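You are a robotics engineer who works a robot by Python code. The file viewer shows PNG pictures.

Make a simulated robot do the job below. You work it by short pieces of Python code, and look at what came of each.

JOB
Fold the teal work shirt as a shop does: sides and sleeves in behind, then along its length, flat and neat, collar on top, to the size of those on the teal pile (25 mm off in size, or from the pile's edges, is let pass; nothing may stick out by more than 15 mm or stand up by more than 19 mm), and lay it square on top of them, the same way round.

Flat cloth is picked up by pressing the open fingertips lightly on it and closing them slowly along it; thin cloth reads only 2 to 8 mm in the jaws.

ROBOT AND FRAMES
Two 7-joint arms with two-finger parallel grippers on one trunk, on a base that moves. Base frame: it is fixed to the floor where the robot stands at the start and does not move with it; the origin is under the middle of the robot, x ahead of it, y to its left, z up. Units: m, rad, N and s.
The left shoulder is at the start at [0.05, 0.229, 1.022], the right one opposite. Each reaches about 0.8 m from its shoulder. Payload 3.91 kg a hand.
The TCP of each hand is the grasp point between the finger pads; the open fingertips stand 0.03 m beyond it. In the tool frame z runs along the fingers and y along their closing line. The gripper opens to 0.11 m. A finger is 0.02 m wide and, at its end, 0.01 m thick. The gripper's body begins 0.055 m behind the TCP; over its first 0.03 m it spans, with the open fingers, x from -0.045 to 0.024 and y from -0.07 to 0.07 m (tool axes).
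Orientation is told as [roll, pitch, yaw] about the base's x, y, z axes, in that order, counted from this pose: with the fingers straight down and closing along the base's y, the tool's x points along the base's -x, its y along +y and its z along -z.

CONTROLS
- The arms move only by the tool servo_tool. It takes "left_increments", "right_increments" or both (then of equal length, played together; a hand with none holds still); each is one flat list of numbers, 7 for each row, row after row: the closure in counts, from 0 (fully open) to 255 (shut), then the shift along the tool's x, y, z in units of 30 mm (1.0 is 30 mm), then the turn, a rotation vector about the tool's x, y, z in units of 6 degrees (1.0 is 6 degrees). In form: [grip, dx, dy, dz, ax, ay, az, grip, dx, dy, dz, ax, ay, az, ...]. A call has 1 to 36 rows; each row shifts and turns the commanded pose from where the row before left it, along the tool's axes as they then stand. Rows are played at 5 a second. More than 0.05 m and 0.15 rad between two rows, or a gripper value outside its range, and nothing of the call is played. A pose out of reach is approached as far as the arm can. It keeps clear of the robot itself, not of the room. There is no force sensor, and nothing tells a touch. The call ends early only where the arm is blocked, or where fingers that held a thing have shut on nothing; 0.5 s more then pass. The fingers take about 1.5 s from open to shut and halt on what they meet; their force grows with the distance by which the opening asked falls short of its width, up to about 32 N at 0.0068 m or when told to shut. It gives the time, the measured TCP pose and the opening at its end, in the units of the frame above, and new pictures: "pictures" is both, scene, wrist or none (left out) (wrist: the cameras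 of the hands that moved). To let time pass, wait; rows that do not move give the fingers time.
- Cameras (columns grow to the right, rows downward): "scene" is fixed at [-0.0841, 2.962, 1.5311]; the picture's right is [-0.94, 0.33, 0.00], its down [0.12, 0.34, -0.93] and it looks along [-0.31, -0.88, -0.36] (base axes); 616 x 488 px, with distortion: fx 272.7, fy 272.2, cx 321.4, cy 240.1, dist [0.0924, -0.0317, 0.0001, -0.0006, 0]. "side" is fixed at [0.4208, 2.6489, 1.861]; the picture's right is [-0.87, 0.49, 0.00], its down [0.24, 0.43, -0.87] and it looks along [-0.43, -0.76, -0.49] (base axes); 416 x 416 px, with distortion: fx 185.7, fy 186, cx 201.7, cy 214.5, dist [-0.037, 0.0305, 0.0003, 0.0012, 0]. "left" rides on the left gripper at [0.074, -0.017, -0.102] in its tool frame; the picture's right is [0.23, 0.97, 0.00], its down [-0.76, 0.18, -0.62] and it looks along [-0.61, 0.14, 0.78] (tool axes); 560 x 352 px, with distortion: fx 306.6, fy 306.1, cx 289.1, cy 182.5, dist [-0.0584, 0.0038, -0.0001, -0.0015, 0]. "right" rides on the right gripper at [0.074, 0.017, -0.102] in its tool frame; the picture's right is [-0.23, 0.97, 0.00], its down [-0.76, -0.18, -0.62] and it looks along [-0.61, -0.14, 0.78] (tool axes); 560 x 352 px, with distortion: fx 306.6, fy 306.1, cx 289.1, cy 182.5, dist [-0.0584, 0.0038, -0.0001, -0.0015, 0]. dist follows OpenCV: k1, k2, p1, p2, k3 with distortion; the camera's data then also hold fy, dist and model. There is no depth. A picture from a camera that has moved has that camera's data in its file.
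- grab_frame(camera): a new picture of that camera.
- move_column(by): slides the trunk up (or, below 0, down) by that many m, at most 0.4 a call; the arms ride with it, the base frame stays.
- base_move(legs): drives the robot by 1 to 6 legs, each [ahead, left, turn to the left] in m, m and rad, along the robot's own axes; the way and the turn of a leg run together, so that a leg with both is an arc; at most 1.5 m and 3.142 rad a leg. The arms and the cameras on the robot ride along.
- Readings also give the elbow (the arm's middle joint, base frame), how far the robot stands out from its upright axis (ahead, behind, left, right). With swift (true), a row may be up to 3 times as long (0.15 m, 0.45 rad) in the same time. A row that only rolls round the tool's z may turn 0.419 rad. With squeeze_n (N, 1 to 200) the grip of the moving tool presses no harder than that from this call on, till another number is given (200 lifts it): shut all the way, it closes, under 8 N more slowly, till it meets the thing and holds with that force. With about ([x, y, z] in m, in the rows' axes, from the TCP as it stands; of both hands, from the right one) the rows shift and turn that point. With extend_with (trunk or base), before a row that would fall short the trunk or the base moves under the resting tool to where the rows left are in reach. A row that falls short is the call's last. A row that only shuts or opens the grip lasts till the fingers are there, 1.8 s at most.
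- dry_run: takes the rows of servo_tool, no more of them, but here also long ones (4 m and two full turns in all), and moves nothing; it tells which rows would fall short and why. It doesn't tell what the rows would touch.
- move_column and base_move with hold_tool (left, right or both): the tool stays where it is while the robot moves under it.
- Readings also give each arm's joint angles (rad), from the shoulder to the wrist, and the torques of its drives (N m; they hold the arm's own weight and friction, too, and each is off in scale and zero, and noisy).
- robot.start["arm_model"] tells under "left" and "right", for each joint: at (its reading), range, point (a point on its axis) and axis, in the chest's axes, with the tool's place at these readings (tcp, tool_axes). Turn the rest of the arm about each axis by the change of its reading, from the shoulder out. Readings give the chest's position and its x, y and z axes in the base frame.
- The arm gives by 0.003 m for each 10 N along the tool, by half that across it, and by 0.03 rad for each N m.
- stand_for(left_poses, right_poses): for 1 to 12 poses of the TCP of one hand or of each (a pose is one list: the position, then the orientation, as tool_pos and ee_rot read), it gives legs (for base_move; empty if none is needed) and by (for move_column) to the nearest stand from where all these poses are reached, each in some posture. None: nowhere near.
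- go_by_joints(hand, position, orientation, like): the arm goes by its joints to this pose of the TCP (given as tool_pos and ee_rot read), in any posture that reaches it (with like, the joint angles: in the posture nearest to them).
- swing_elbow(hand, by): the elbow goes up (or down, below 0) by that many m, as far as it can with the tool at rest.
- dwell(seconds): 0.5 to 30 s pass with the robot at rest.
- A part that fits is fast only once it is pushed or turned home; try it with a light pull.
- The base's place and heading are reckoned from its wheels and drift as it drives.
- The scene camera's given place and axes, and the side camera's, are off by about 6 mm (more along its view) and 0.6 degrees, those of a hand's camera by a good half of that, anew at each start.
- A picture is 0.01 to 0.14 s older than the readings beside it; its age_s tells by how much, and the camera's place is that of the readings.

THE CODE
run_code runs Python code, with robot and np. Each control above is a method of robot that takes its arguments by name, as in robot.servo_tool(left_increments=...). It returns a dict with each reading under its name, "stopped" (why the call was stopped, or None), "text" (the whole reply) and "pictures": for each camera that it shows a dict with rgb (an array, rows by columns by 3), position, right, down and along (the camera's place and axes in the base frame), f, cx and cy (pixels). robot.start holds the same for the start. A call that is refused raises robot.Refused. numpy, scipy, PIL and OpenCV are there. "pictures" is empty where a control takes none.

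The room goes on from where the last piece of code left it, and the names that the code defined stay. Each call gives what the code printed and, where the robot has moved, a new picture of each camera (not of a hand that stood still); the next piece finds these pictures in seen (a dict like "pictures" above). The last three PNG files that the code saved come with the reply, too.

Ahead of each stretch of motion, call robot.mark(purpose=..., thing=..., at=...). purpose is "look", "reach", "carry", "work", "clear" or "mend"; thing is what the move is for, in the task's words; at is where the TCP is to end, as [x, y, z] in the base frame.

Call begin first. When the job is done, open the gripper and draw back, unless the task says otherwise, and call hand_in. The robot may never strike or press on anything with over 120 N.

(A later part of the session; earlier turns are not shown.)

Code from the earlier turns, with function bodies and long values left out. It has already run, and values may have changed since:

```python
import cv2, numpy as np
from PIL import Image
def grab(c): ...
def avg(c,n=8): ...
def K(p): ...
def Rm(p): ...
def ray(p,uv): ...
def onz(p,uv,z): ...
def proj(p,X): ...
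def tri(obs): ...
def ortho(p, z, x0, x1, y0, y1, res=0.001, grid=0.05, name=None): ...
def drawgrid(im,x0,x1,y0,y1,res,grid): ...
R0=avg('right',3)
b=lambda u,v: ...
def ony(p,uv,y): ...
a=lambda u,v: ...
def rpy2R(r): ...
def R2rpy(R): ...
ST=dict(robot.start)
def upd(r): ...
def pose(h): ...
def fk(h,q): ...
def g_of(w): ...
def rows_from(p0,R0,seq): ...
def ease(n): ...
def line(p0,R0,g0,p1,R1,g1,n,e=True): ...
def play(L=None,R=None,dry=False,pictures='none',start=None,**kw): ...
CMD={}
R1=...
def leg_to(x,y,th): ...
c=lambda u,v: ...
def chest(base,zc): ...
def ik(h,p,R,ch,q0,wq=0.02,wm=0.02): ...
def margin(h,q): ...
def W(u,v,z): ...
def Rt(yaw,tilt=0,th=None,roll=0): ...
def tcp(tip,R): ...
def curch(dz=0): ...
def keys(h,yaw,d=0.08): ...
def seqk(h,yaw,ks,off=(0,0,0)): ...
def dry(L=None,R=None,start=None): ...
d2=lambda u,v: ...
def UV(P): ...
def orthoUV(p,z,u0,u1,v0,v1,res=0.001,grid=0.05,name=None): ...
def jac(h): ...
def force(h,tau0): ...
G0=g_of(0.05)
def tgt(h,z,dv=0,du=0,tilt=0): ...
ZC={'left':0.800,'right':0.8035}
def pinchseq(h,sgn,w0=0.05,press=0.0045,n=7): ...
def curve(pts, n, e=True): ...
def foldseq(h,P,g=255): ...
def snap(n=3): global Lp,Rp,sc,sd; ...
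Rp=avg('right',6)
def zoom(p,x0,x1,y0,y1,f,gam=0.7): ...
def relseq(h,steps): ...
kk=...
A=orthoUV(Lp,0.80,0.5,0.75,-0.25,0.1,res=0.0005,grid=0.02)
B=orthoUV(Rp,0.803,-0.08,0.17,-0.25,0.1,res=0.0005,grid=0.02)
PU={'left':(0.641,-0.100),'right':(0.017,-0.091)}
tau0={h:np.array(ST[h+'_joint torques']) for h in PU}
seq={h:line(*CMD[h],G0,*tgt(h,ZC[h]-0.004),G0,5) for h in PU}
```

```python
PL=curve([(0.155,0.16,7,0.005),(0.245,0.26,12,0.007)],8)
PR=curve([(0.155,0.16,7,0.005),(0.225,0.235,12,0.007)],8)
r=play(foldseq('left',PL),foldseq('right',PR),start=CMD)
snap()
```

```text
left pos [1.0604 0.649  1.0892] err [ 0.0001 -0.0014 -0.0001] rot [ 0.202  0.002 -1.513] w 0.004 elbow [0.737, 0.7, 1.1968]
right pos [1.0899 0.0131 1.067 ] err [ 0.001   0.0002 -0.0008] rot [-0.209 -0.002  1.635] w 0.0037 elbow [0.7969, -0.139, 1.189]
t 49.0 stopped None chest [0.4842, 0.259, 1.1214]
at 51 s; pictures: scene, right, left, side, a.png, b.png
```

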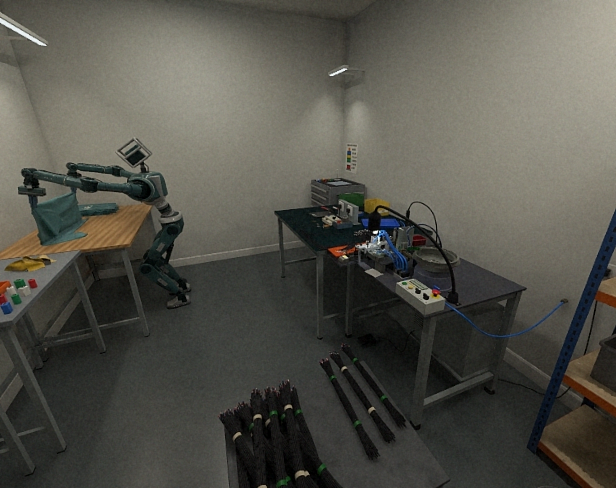

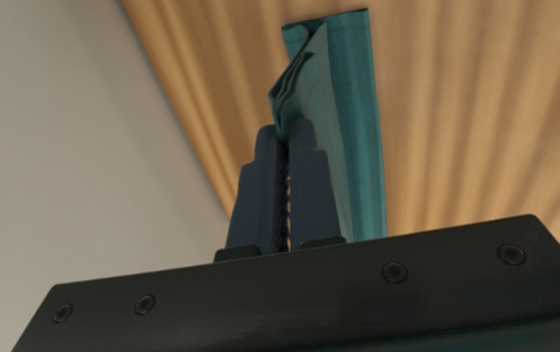

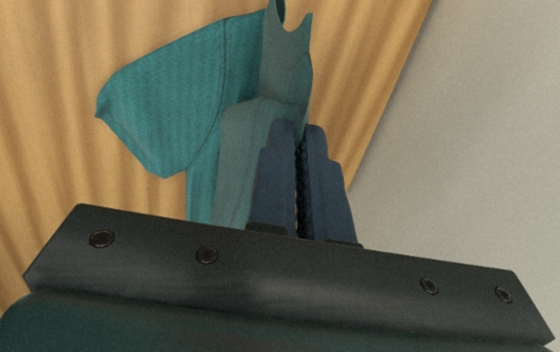

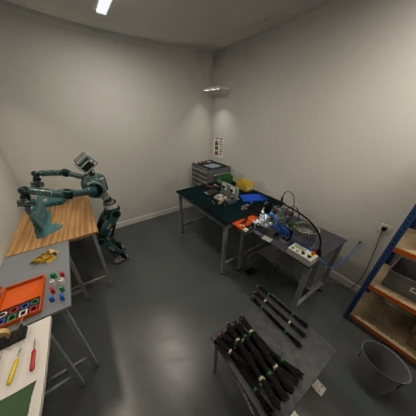

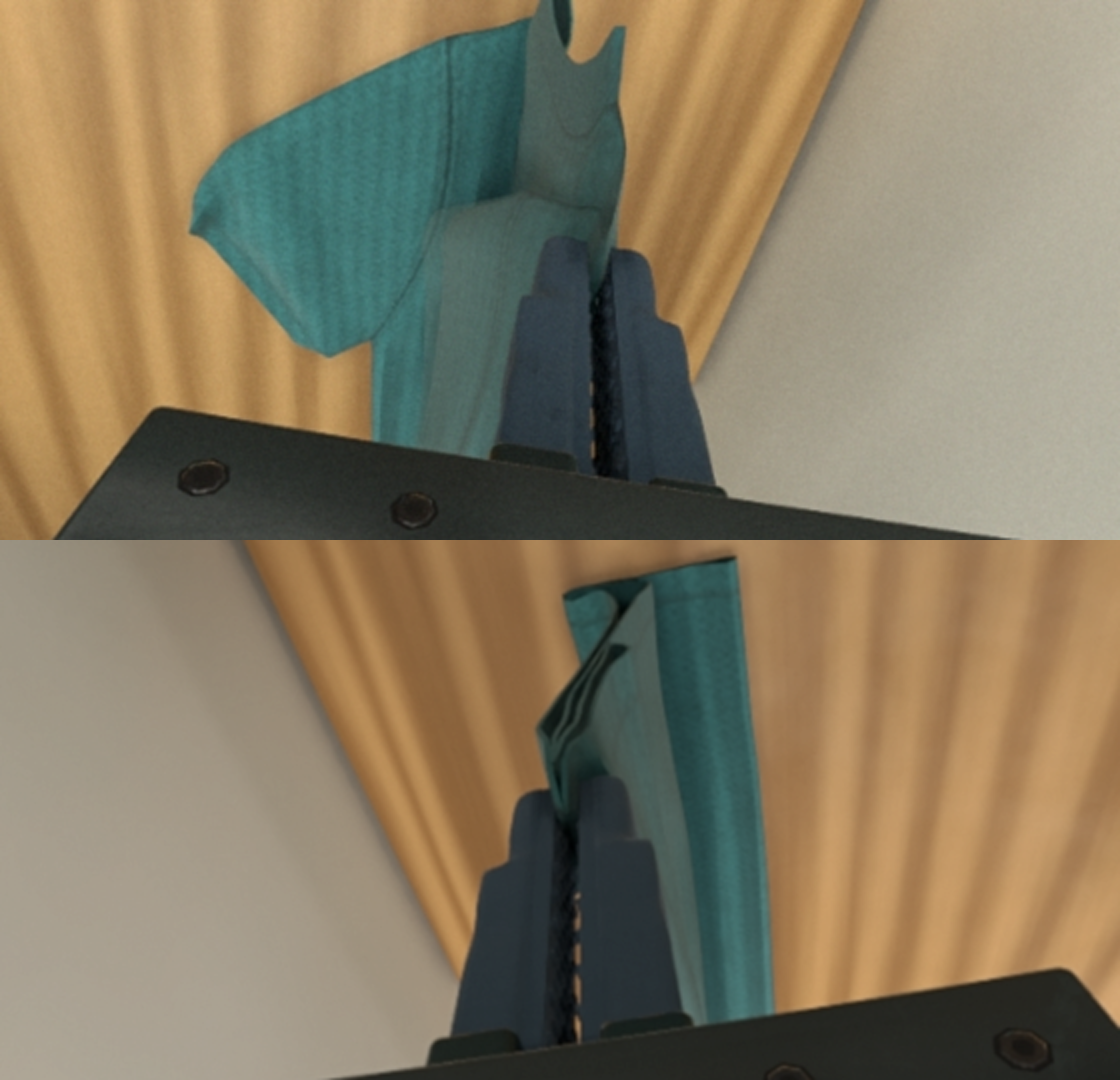

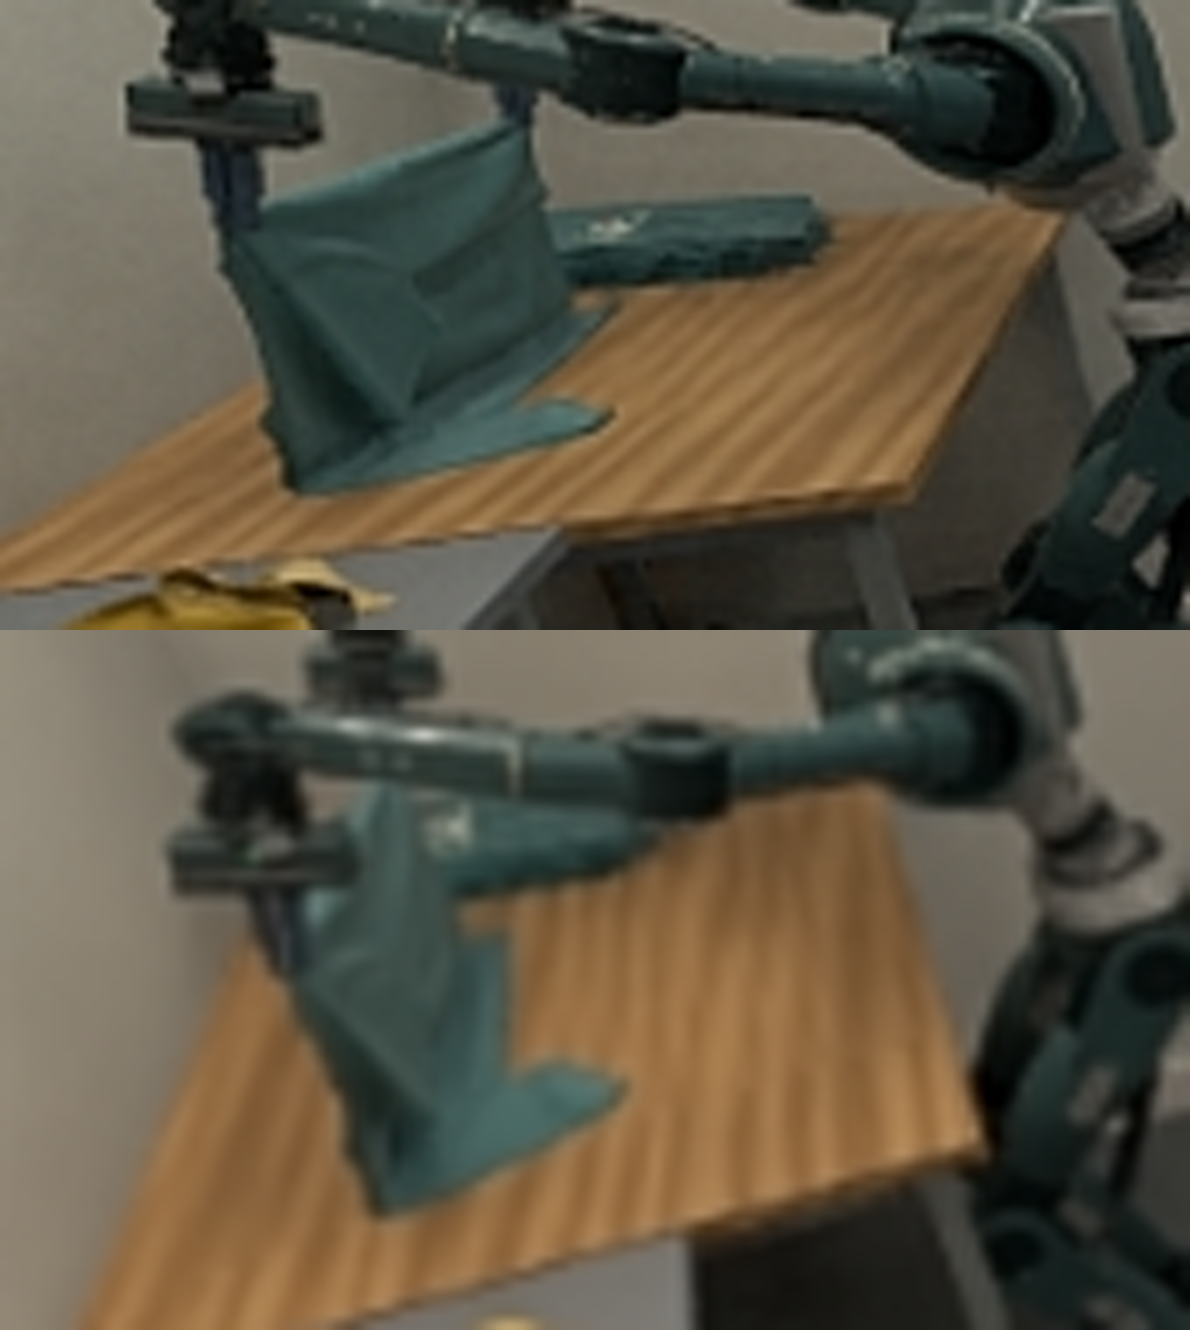

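```python
TOP2=(Lp,Rp)
PL=curve([(0.245,0.26,12,0.007),(0.20,0.215,15,0.007),(0.105,0.11,22,0.006),(0.062,0.06,25,0.005)],14)
PR=curve([(0.225,0.235,12,0.007),(0.19,0.20,15,0.007),(0.105,0.108,22,0.006),(0.062,0.06,25,0.005)],14)
r=play(foldseq('left',PL),foldseq('right',PR),start=CMD)
snap()
```

```text
left pos [0.8712 0.636  0.8875] err [-0.0002 -0.0006  0.0003] rot [ 0.431 -0.004 -1.515] w 0.0038 elbow [0.549, 0.7999, 1.117]
right pos [0.9203 0.0044 0.8905] err [ 0.0006  0.     -0.0002] rot [-0.435 -0.004  1.63 ] w 0.0036 elbow [0.6788, -0.2479, 1.119]
t 53.8 stopped None chest [0.4842, 0.2591, 1.1217]
at 64 s; pictures: scene, right, left, side, a.png, b.png
```

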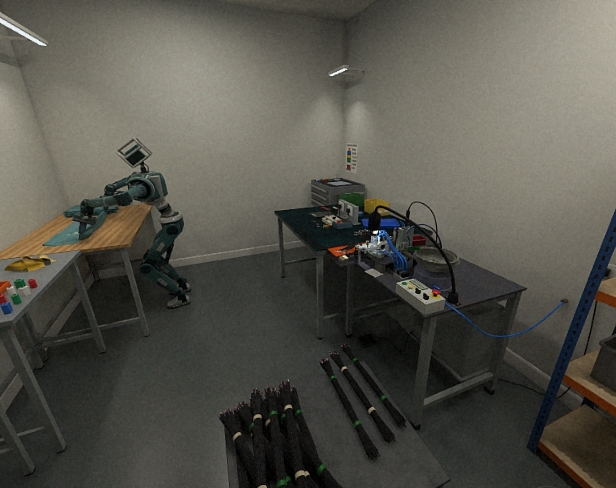

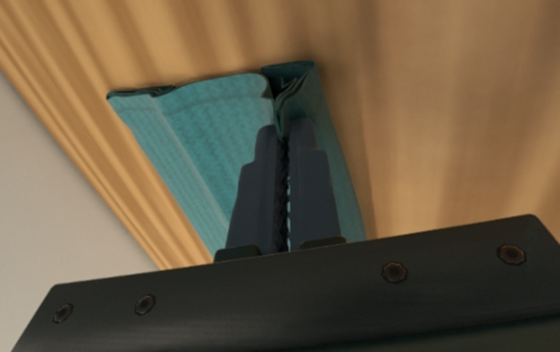

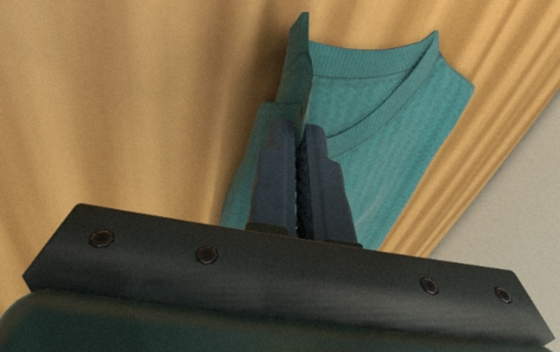

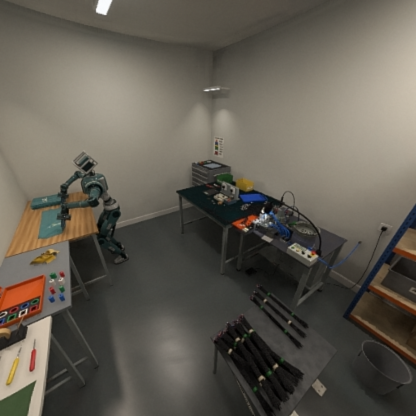

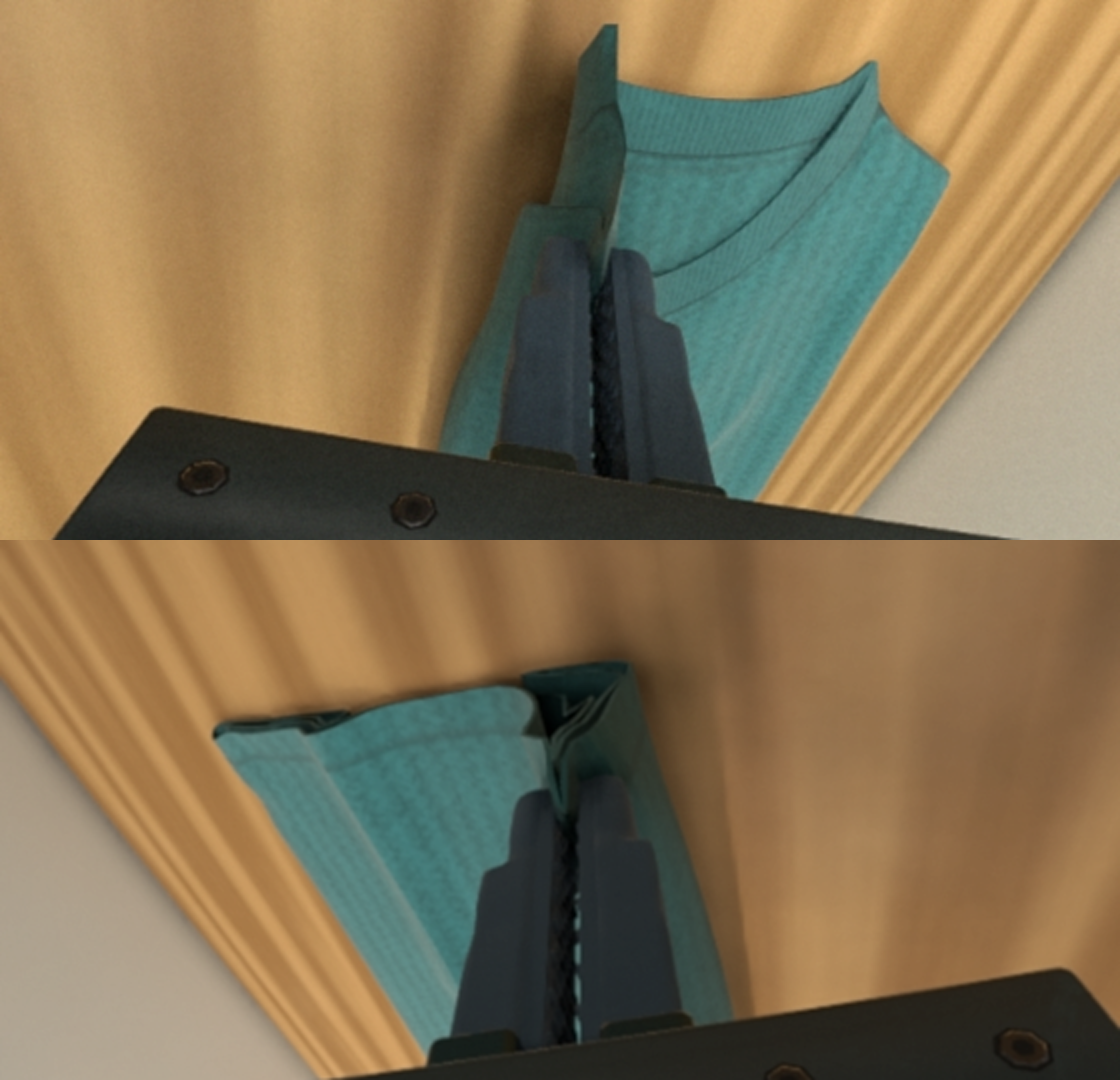

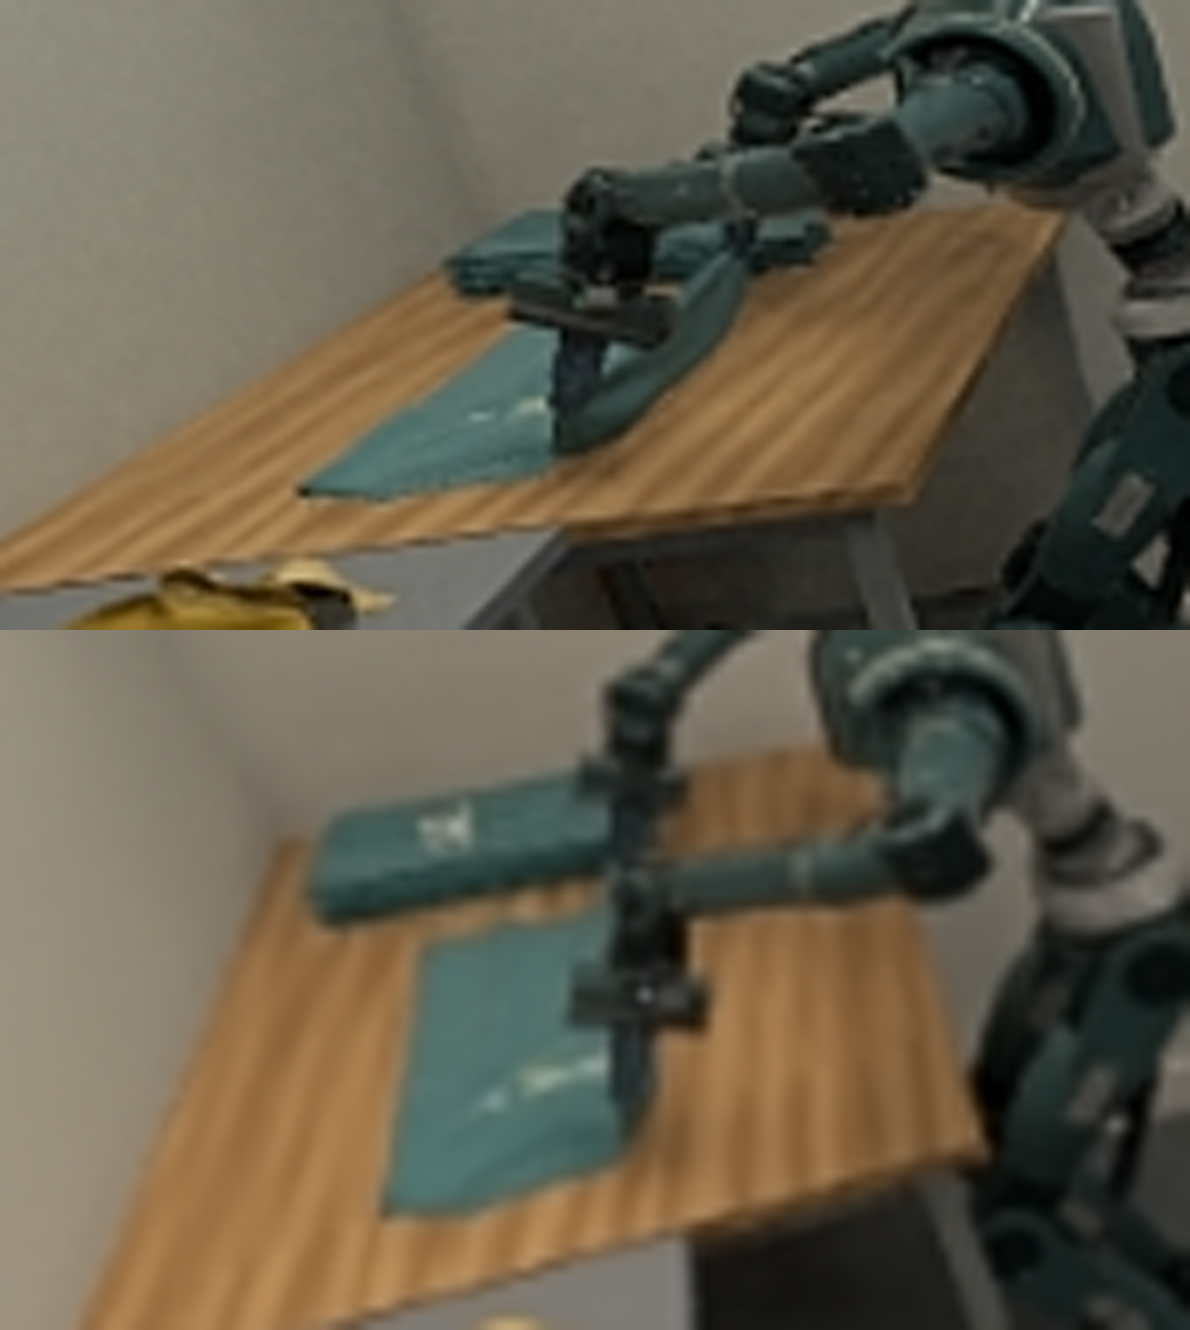

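```python
Z1=zoom(Rp,200,380,40,160,6)
P=curve([(0.062,0.06,25,0.005),(0.028,0.034,26,0.005),(0.003,0.014,27,0.004)],7)
t=dry(foldseq('left',P),foldseq('right',P),start=CMD); print(t)
r=play(foldseq('left',P),foldseq('right',P),start=CMD)
snap()
Image.fromarray(np.vstack([Z1,zoom(Rp,160,340,60,180,6)])).save('c.png')
```

```text
every row is in reach
left pos [0.812  0.6311 0.8414] err [ 0.0004 -0.0008  0.0007] rot [ 0.466 -0.002 -1.511] w 0.0038 elbow [0.5051, 0.8011, 1.1151]
right pos [0.8608 0.0016 0.8441] err [ 0.001  -0.0001 -0.0001] rot [-0.468  0.     1.634] w 0.0036 elbow [0.6471, -0.2601, 1.104]
t 69.6 stopped None chest [0.4843, 0.259, 1.1217]
at 70 s; pictures: scene, right, left, side, a.png, b.png, c.png
```

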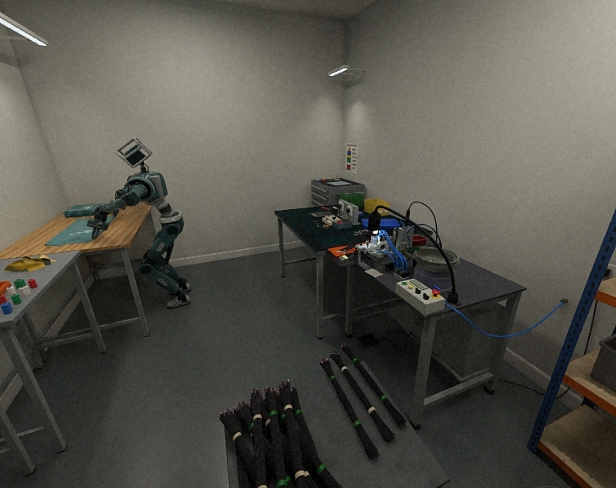

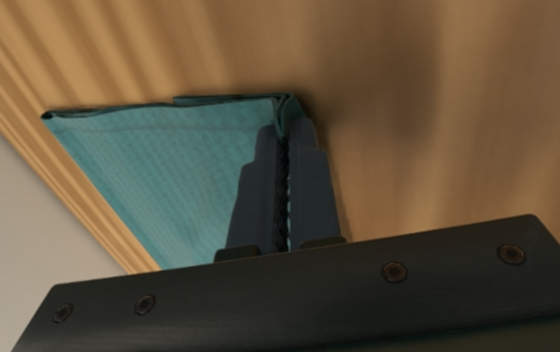

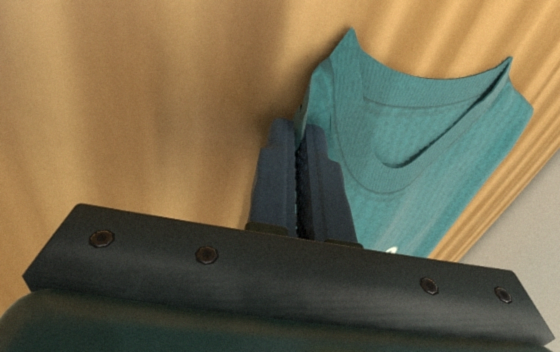

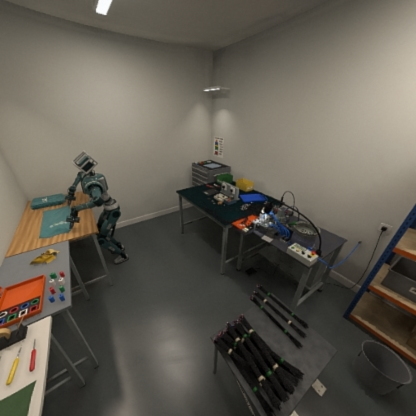

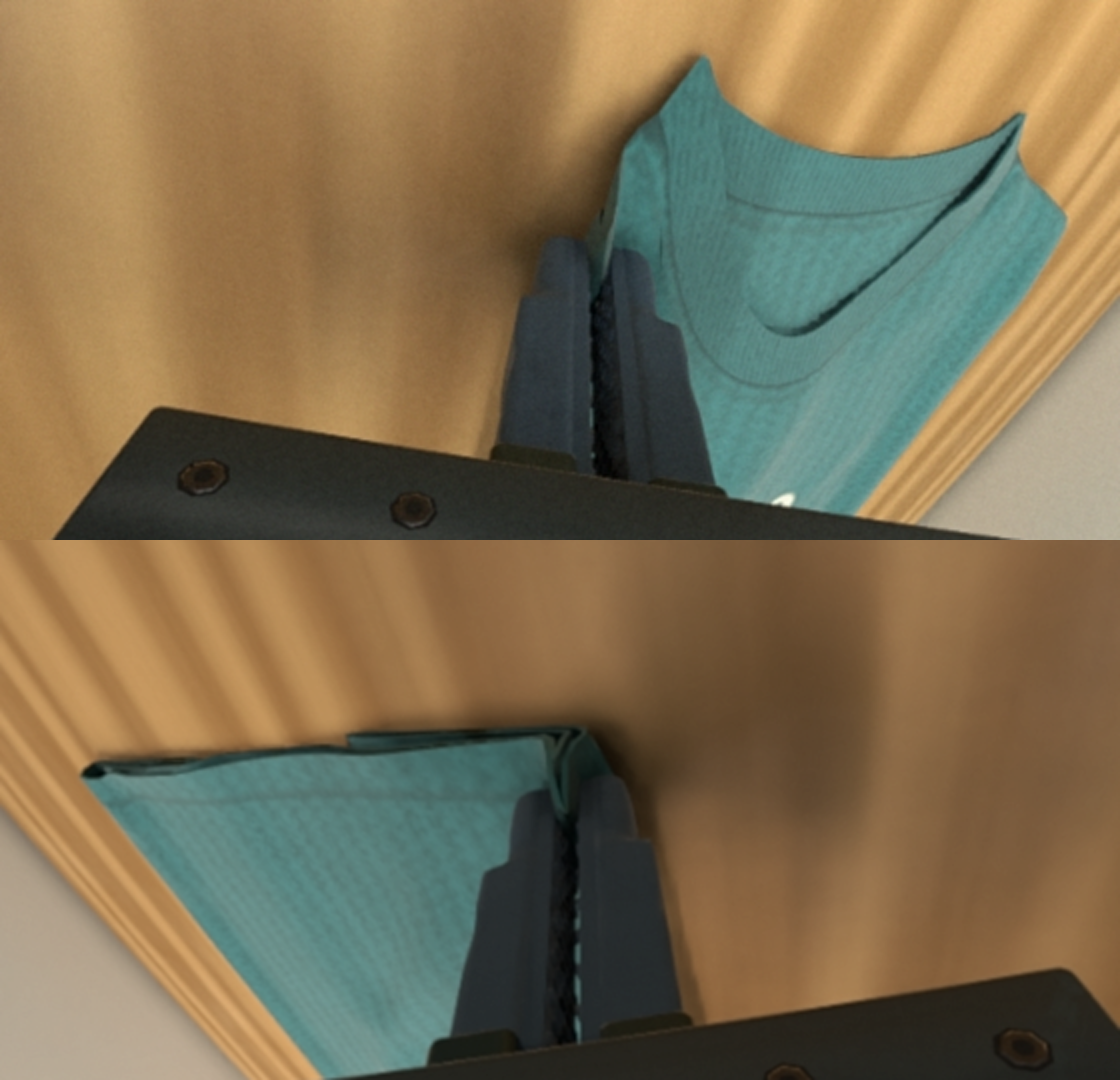

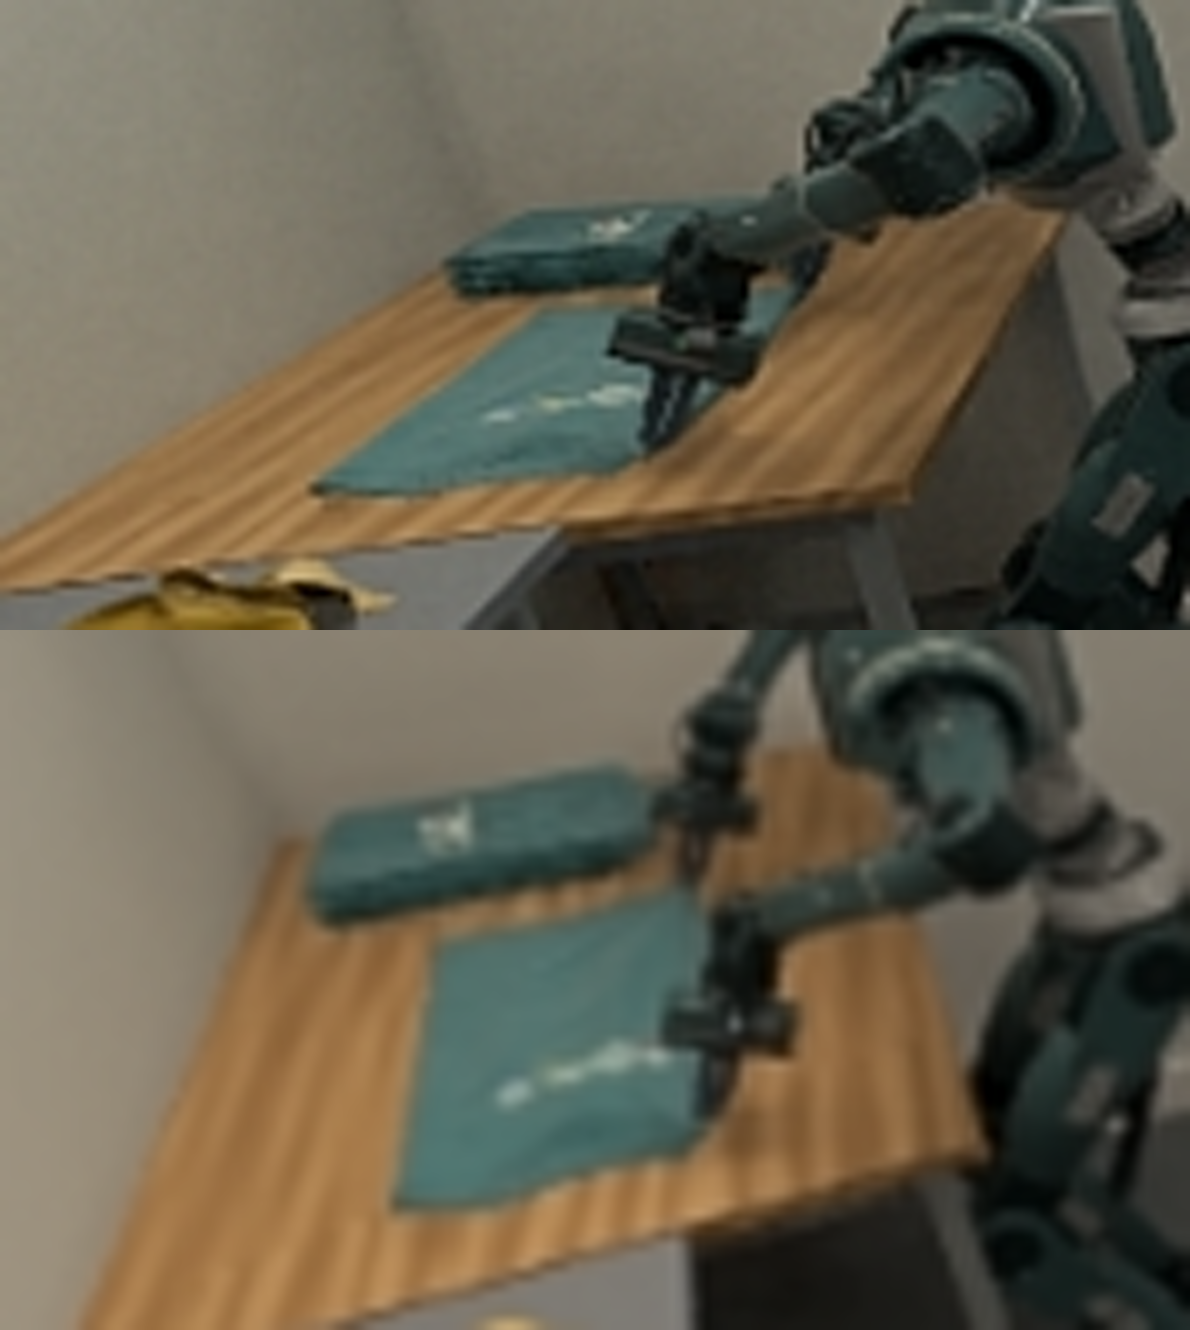

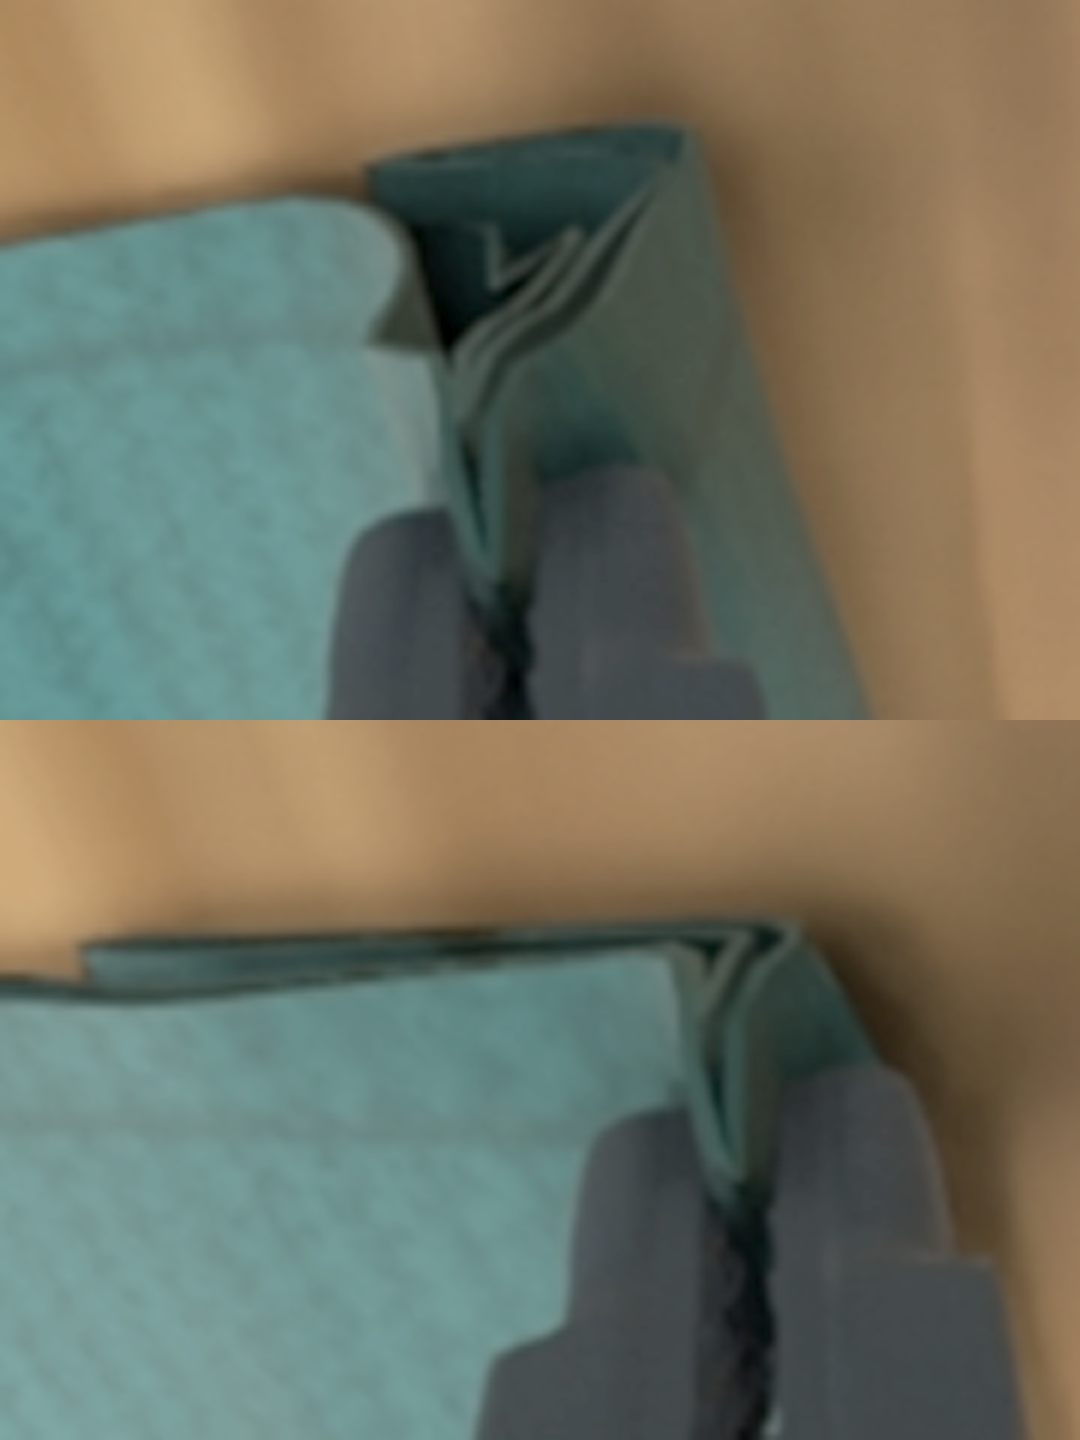

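```python
A=orthoUV(Lp,0.805,0.35,0.75,-0.2,0.25,res=0.0006,grid=0.02);B=orthoUV(Rp,0.808,-0.08,0.32,-0.2,0.25,res=0.0006,grid=0.02)
Image.fromarray(np.hstack([A,B])).save('a.png')
sc=avg('scene',10)
Image.fromarray(zoom(sc,35,125,205,255,14,1)).save('b.png')
```

```text
at 70 s; pictures: a.png, b.png
```

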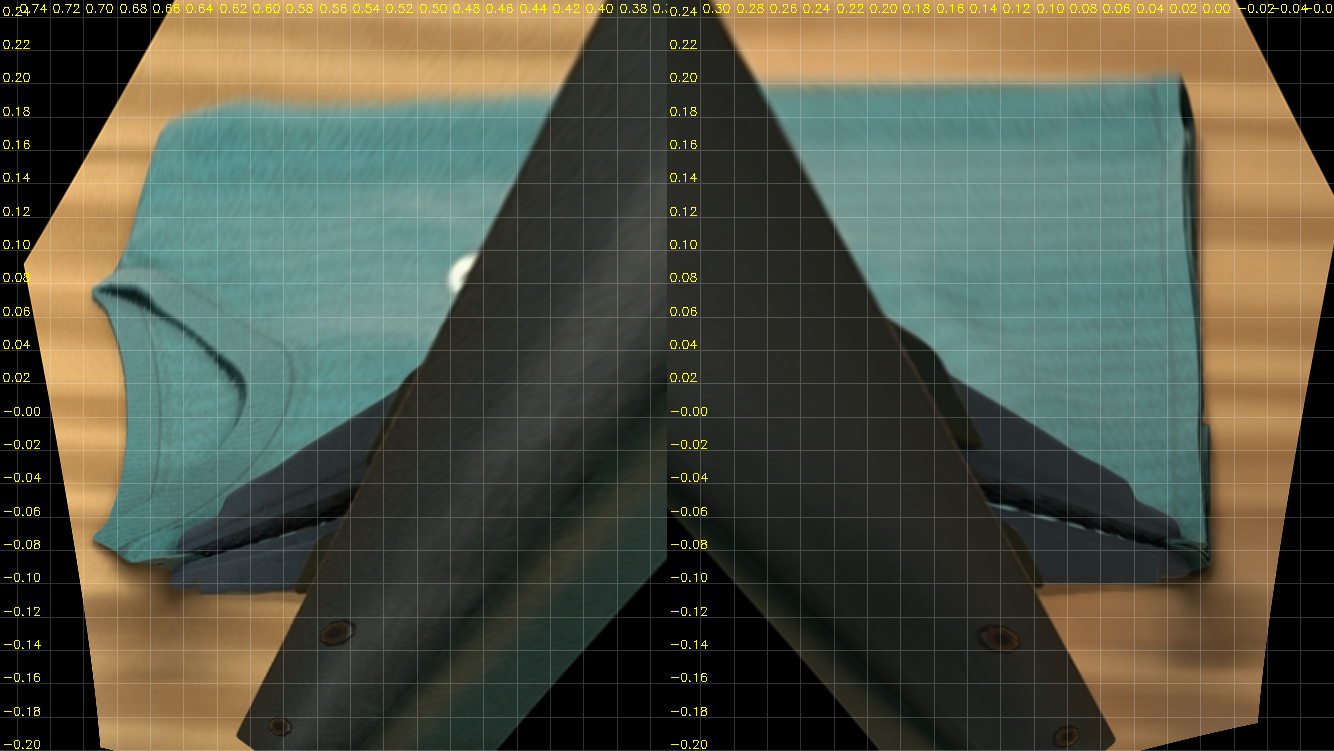

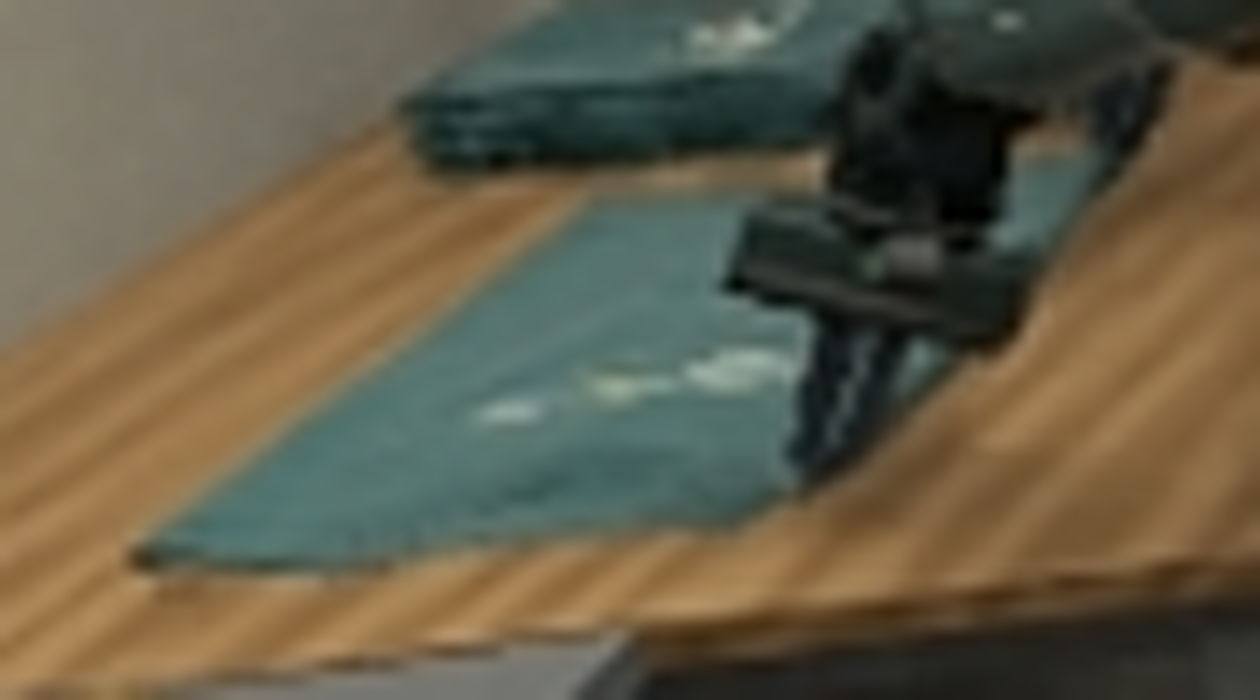

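```python
st=[(0.001,0.015,26,0.002,0.014),(-0.004,0.018,25,0.001,0.026),(-0.010,0.021,23,0,0.038),(-0.018,0.026,20,0,0.046),(-0.027,0.036,16,0,0.05),(-0.031,0.055,12,0,0.05),(-0.025,0.085,8,0,0.05)]
st+=[(a,b,c_,d_,e_) for a,b,c_,d_,e_ in curve([(-0.025,0.085,8,0,0.05),(0.03,0.17,4,-0.01,0.08),(0.115,0.25,0,-0.03,0.11)],7)]
Ls,Rs=relseq('left',st),relseq('right',st)
t=dry(Ls,Rs,start=CMD); print(t)
if t.startswith('every'):
    robot.mark(purpose="clear",thing="teal work shirt, near fold",at=[float(x) for x in Ls[-1][0]])
    r=play(Ls,Rs,start=CMD)
    snap()
    A=orthoUV(Lp,0.806,0.27,0.75,-0.2,0.25,res=0.0007,grid=0.02);B=orthoUV(Rp,0.809,-0.06,0.42,-0.2,0.25,res=0.0007,grid=0.02)
    Image.fromarray(np.hstack([A,B])).save('c.png')
print('wall foot',onz(R0,[(131,2),(243,205)],0),onz(R1,[(231,2),(262,78)],0))
```

```text
every row is in reach
left pos [0.9395 0.6051 1.0805] err [ 0.0004 -0.0007  0.0005] rot [ 0.002 -0.002 -1.515] w 0.1098 elbow [0.6869, 0.7451, 1.1859]
right pos [0.9839 0.0436 1.0833] err [ 0.0009  0.0002 -0.0002] rot [0.002 0.    1.633] w 0.1099 elbow [0.7769, -0.1608, 1.1981]
t 73.6 stopped None chest [0.4842, 0.259, 1.1215]
wall foot [[ 0.3002 -0.5428  0.    ]
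 [ 1.2918 -0.4707  0.    ]] [[ 0.3578 -0.543   0.    ]
 [ 0.6823 -0.5101  0.    ]]
at 74 s; pictures: scene, right, left, side, a.png, b.png, c.png
```

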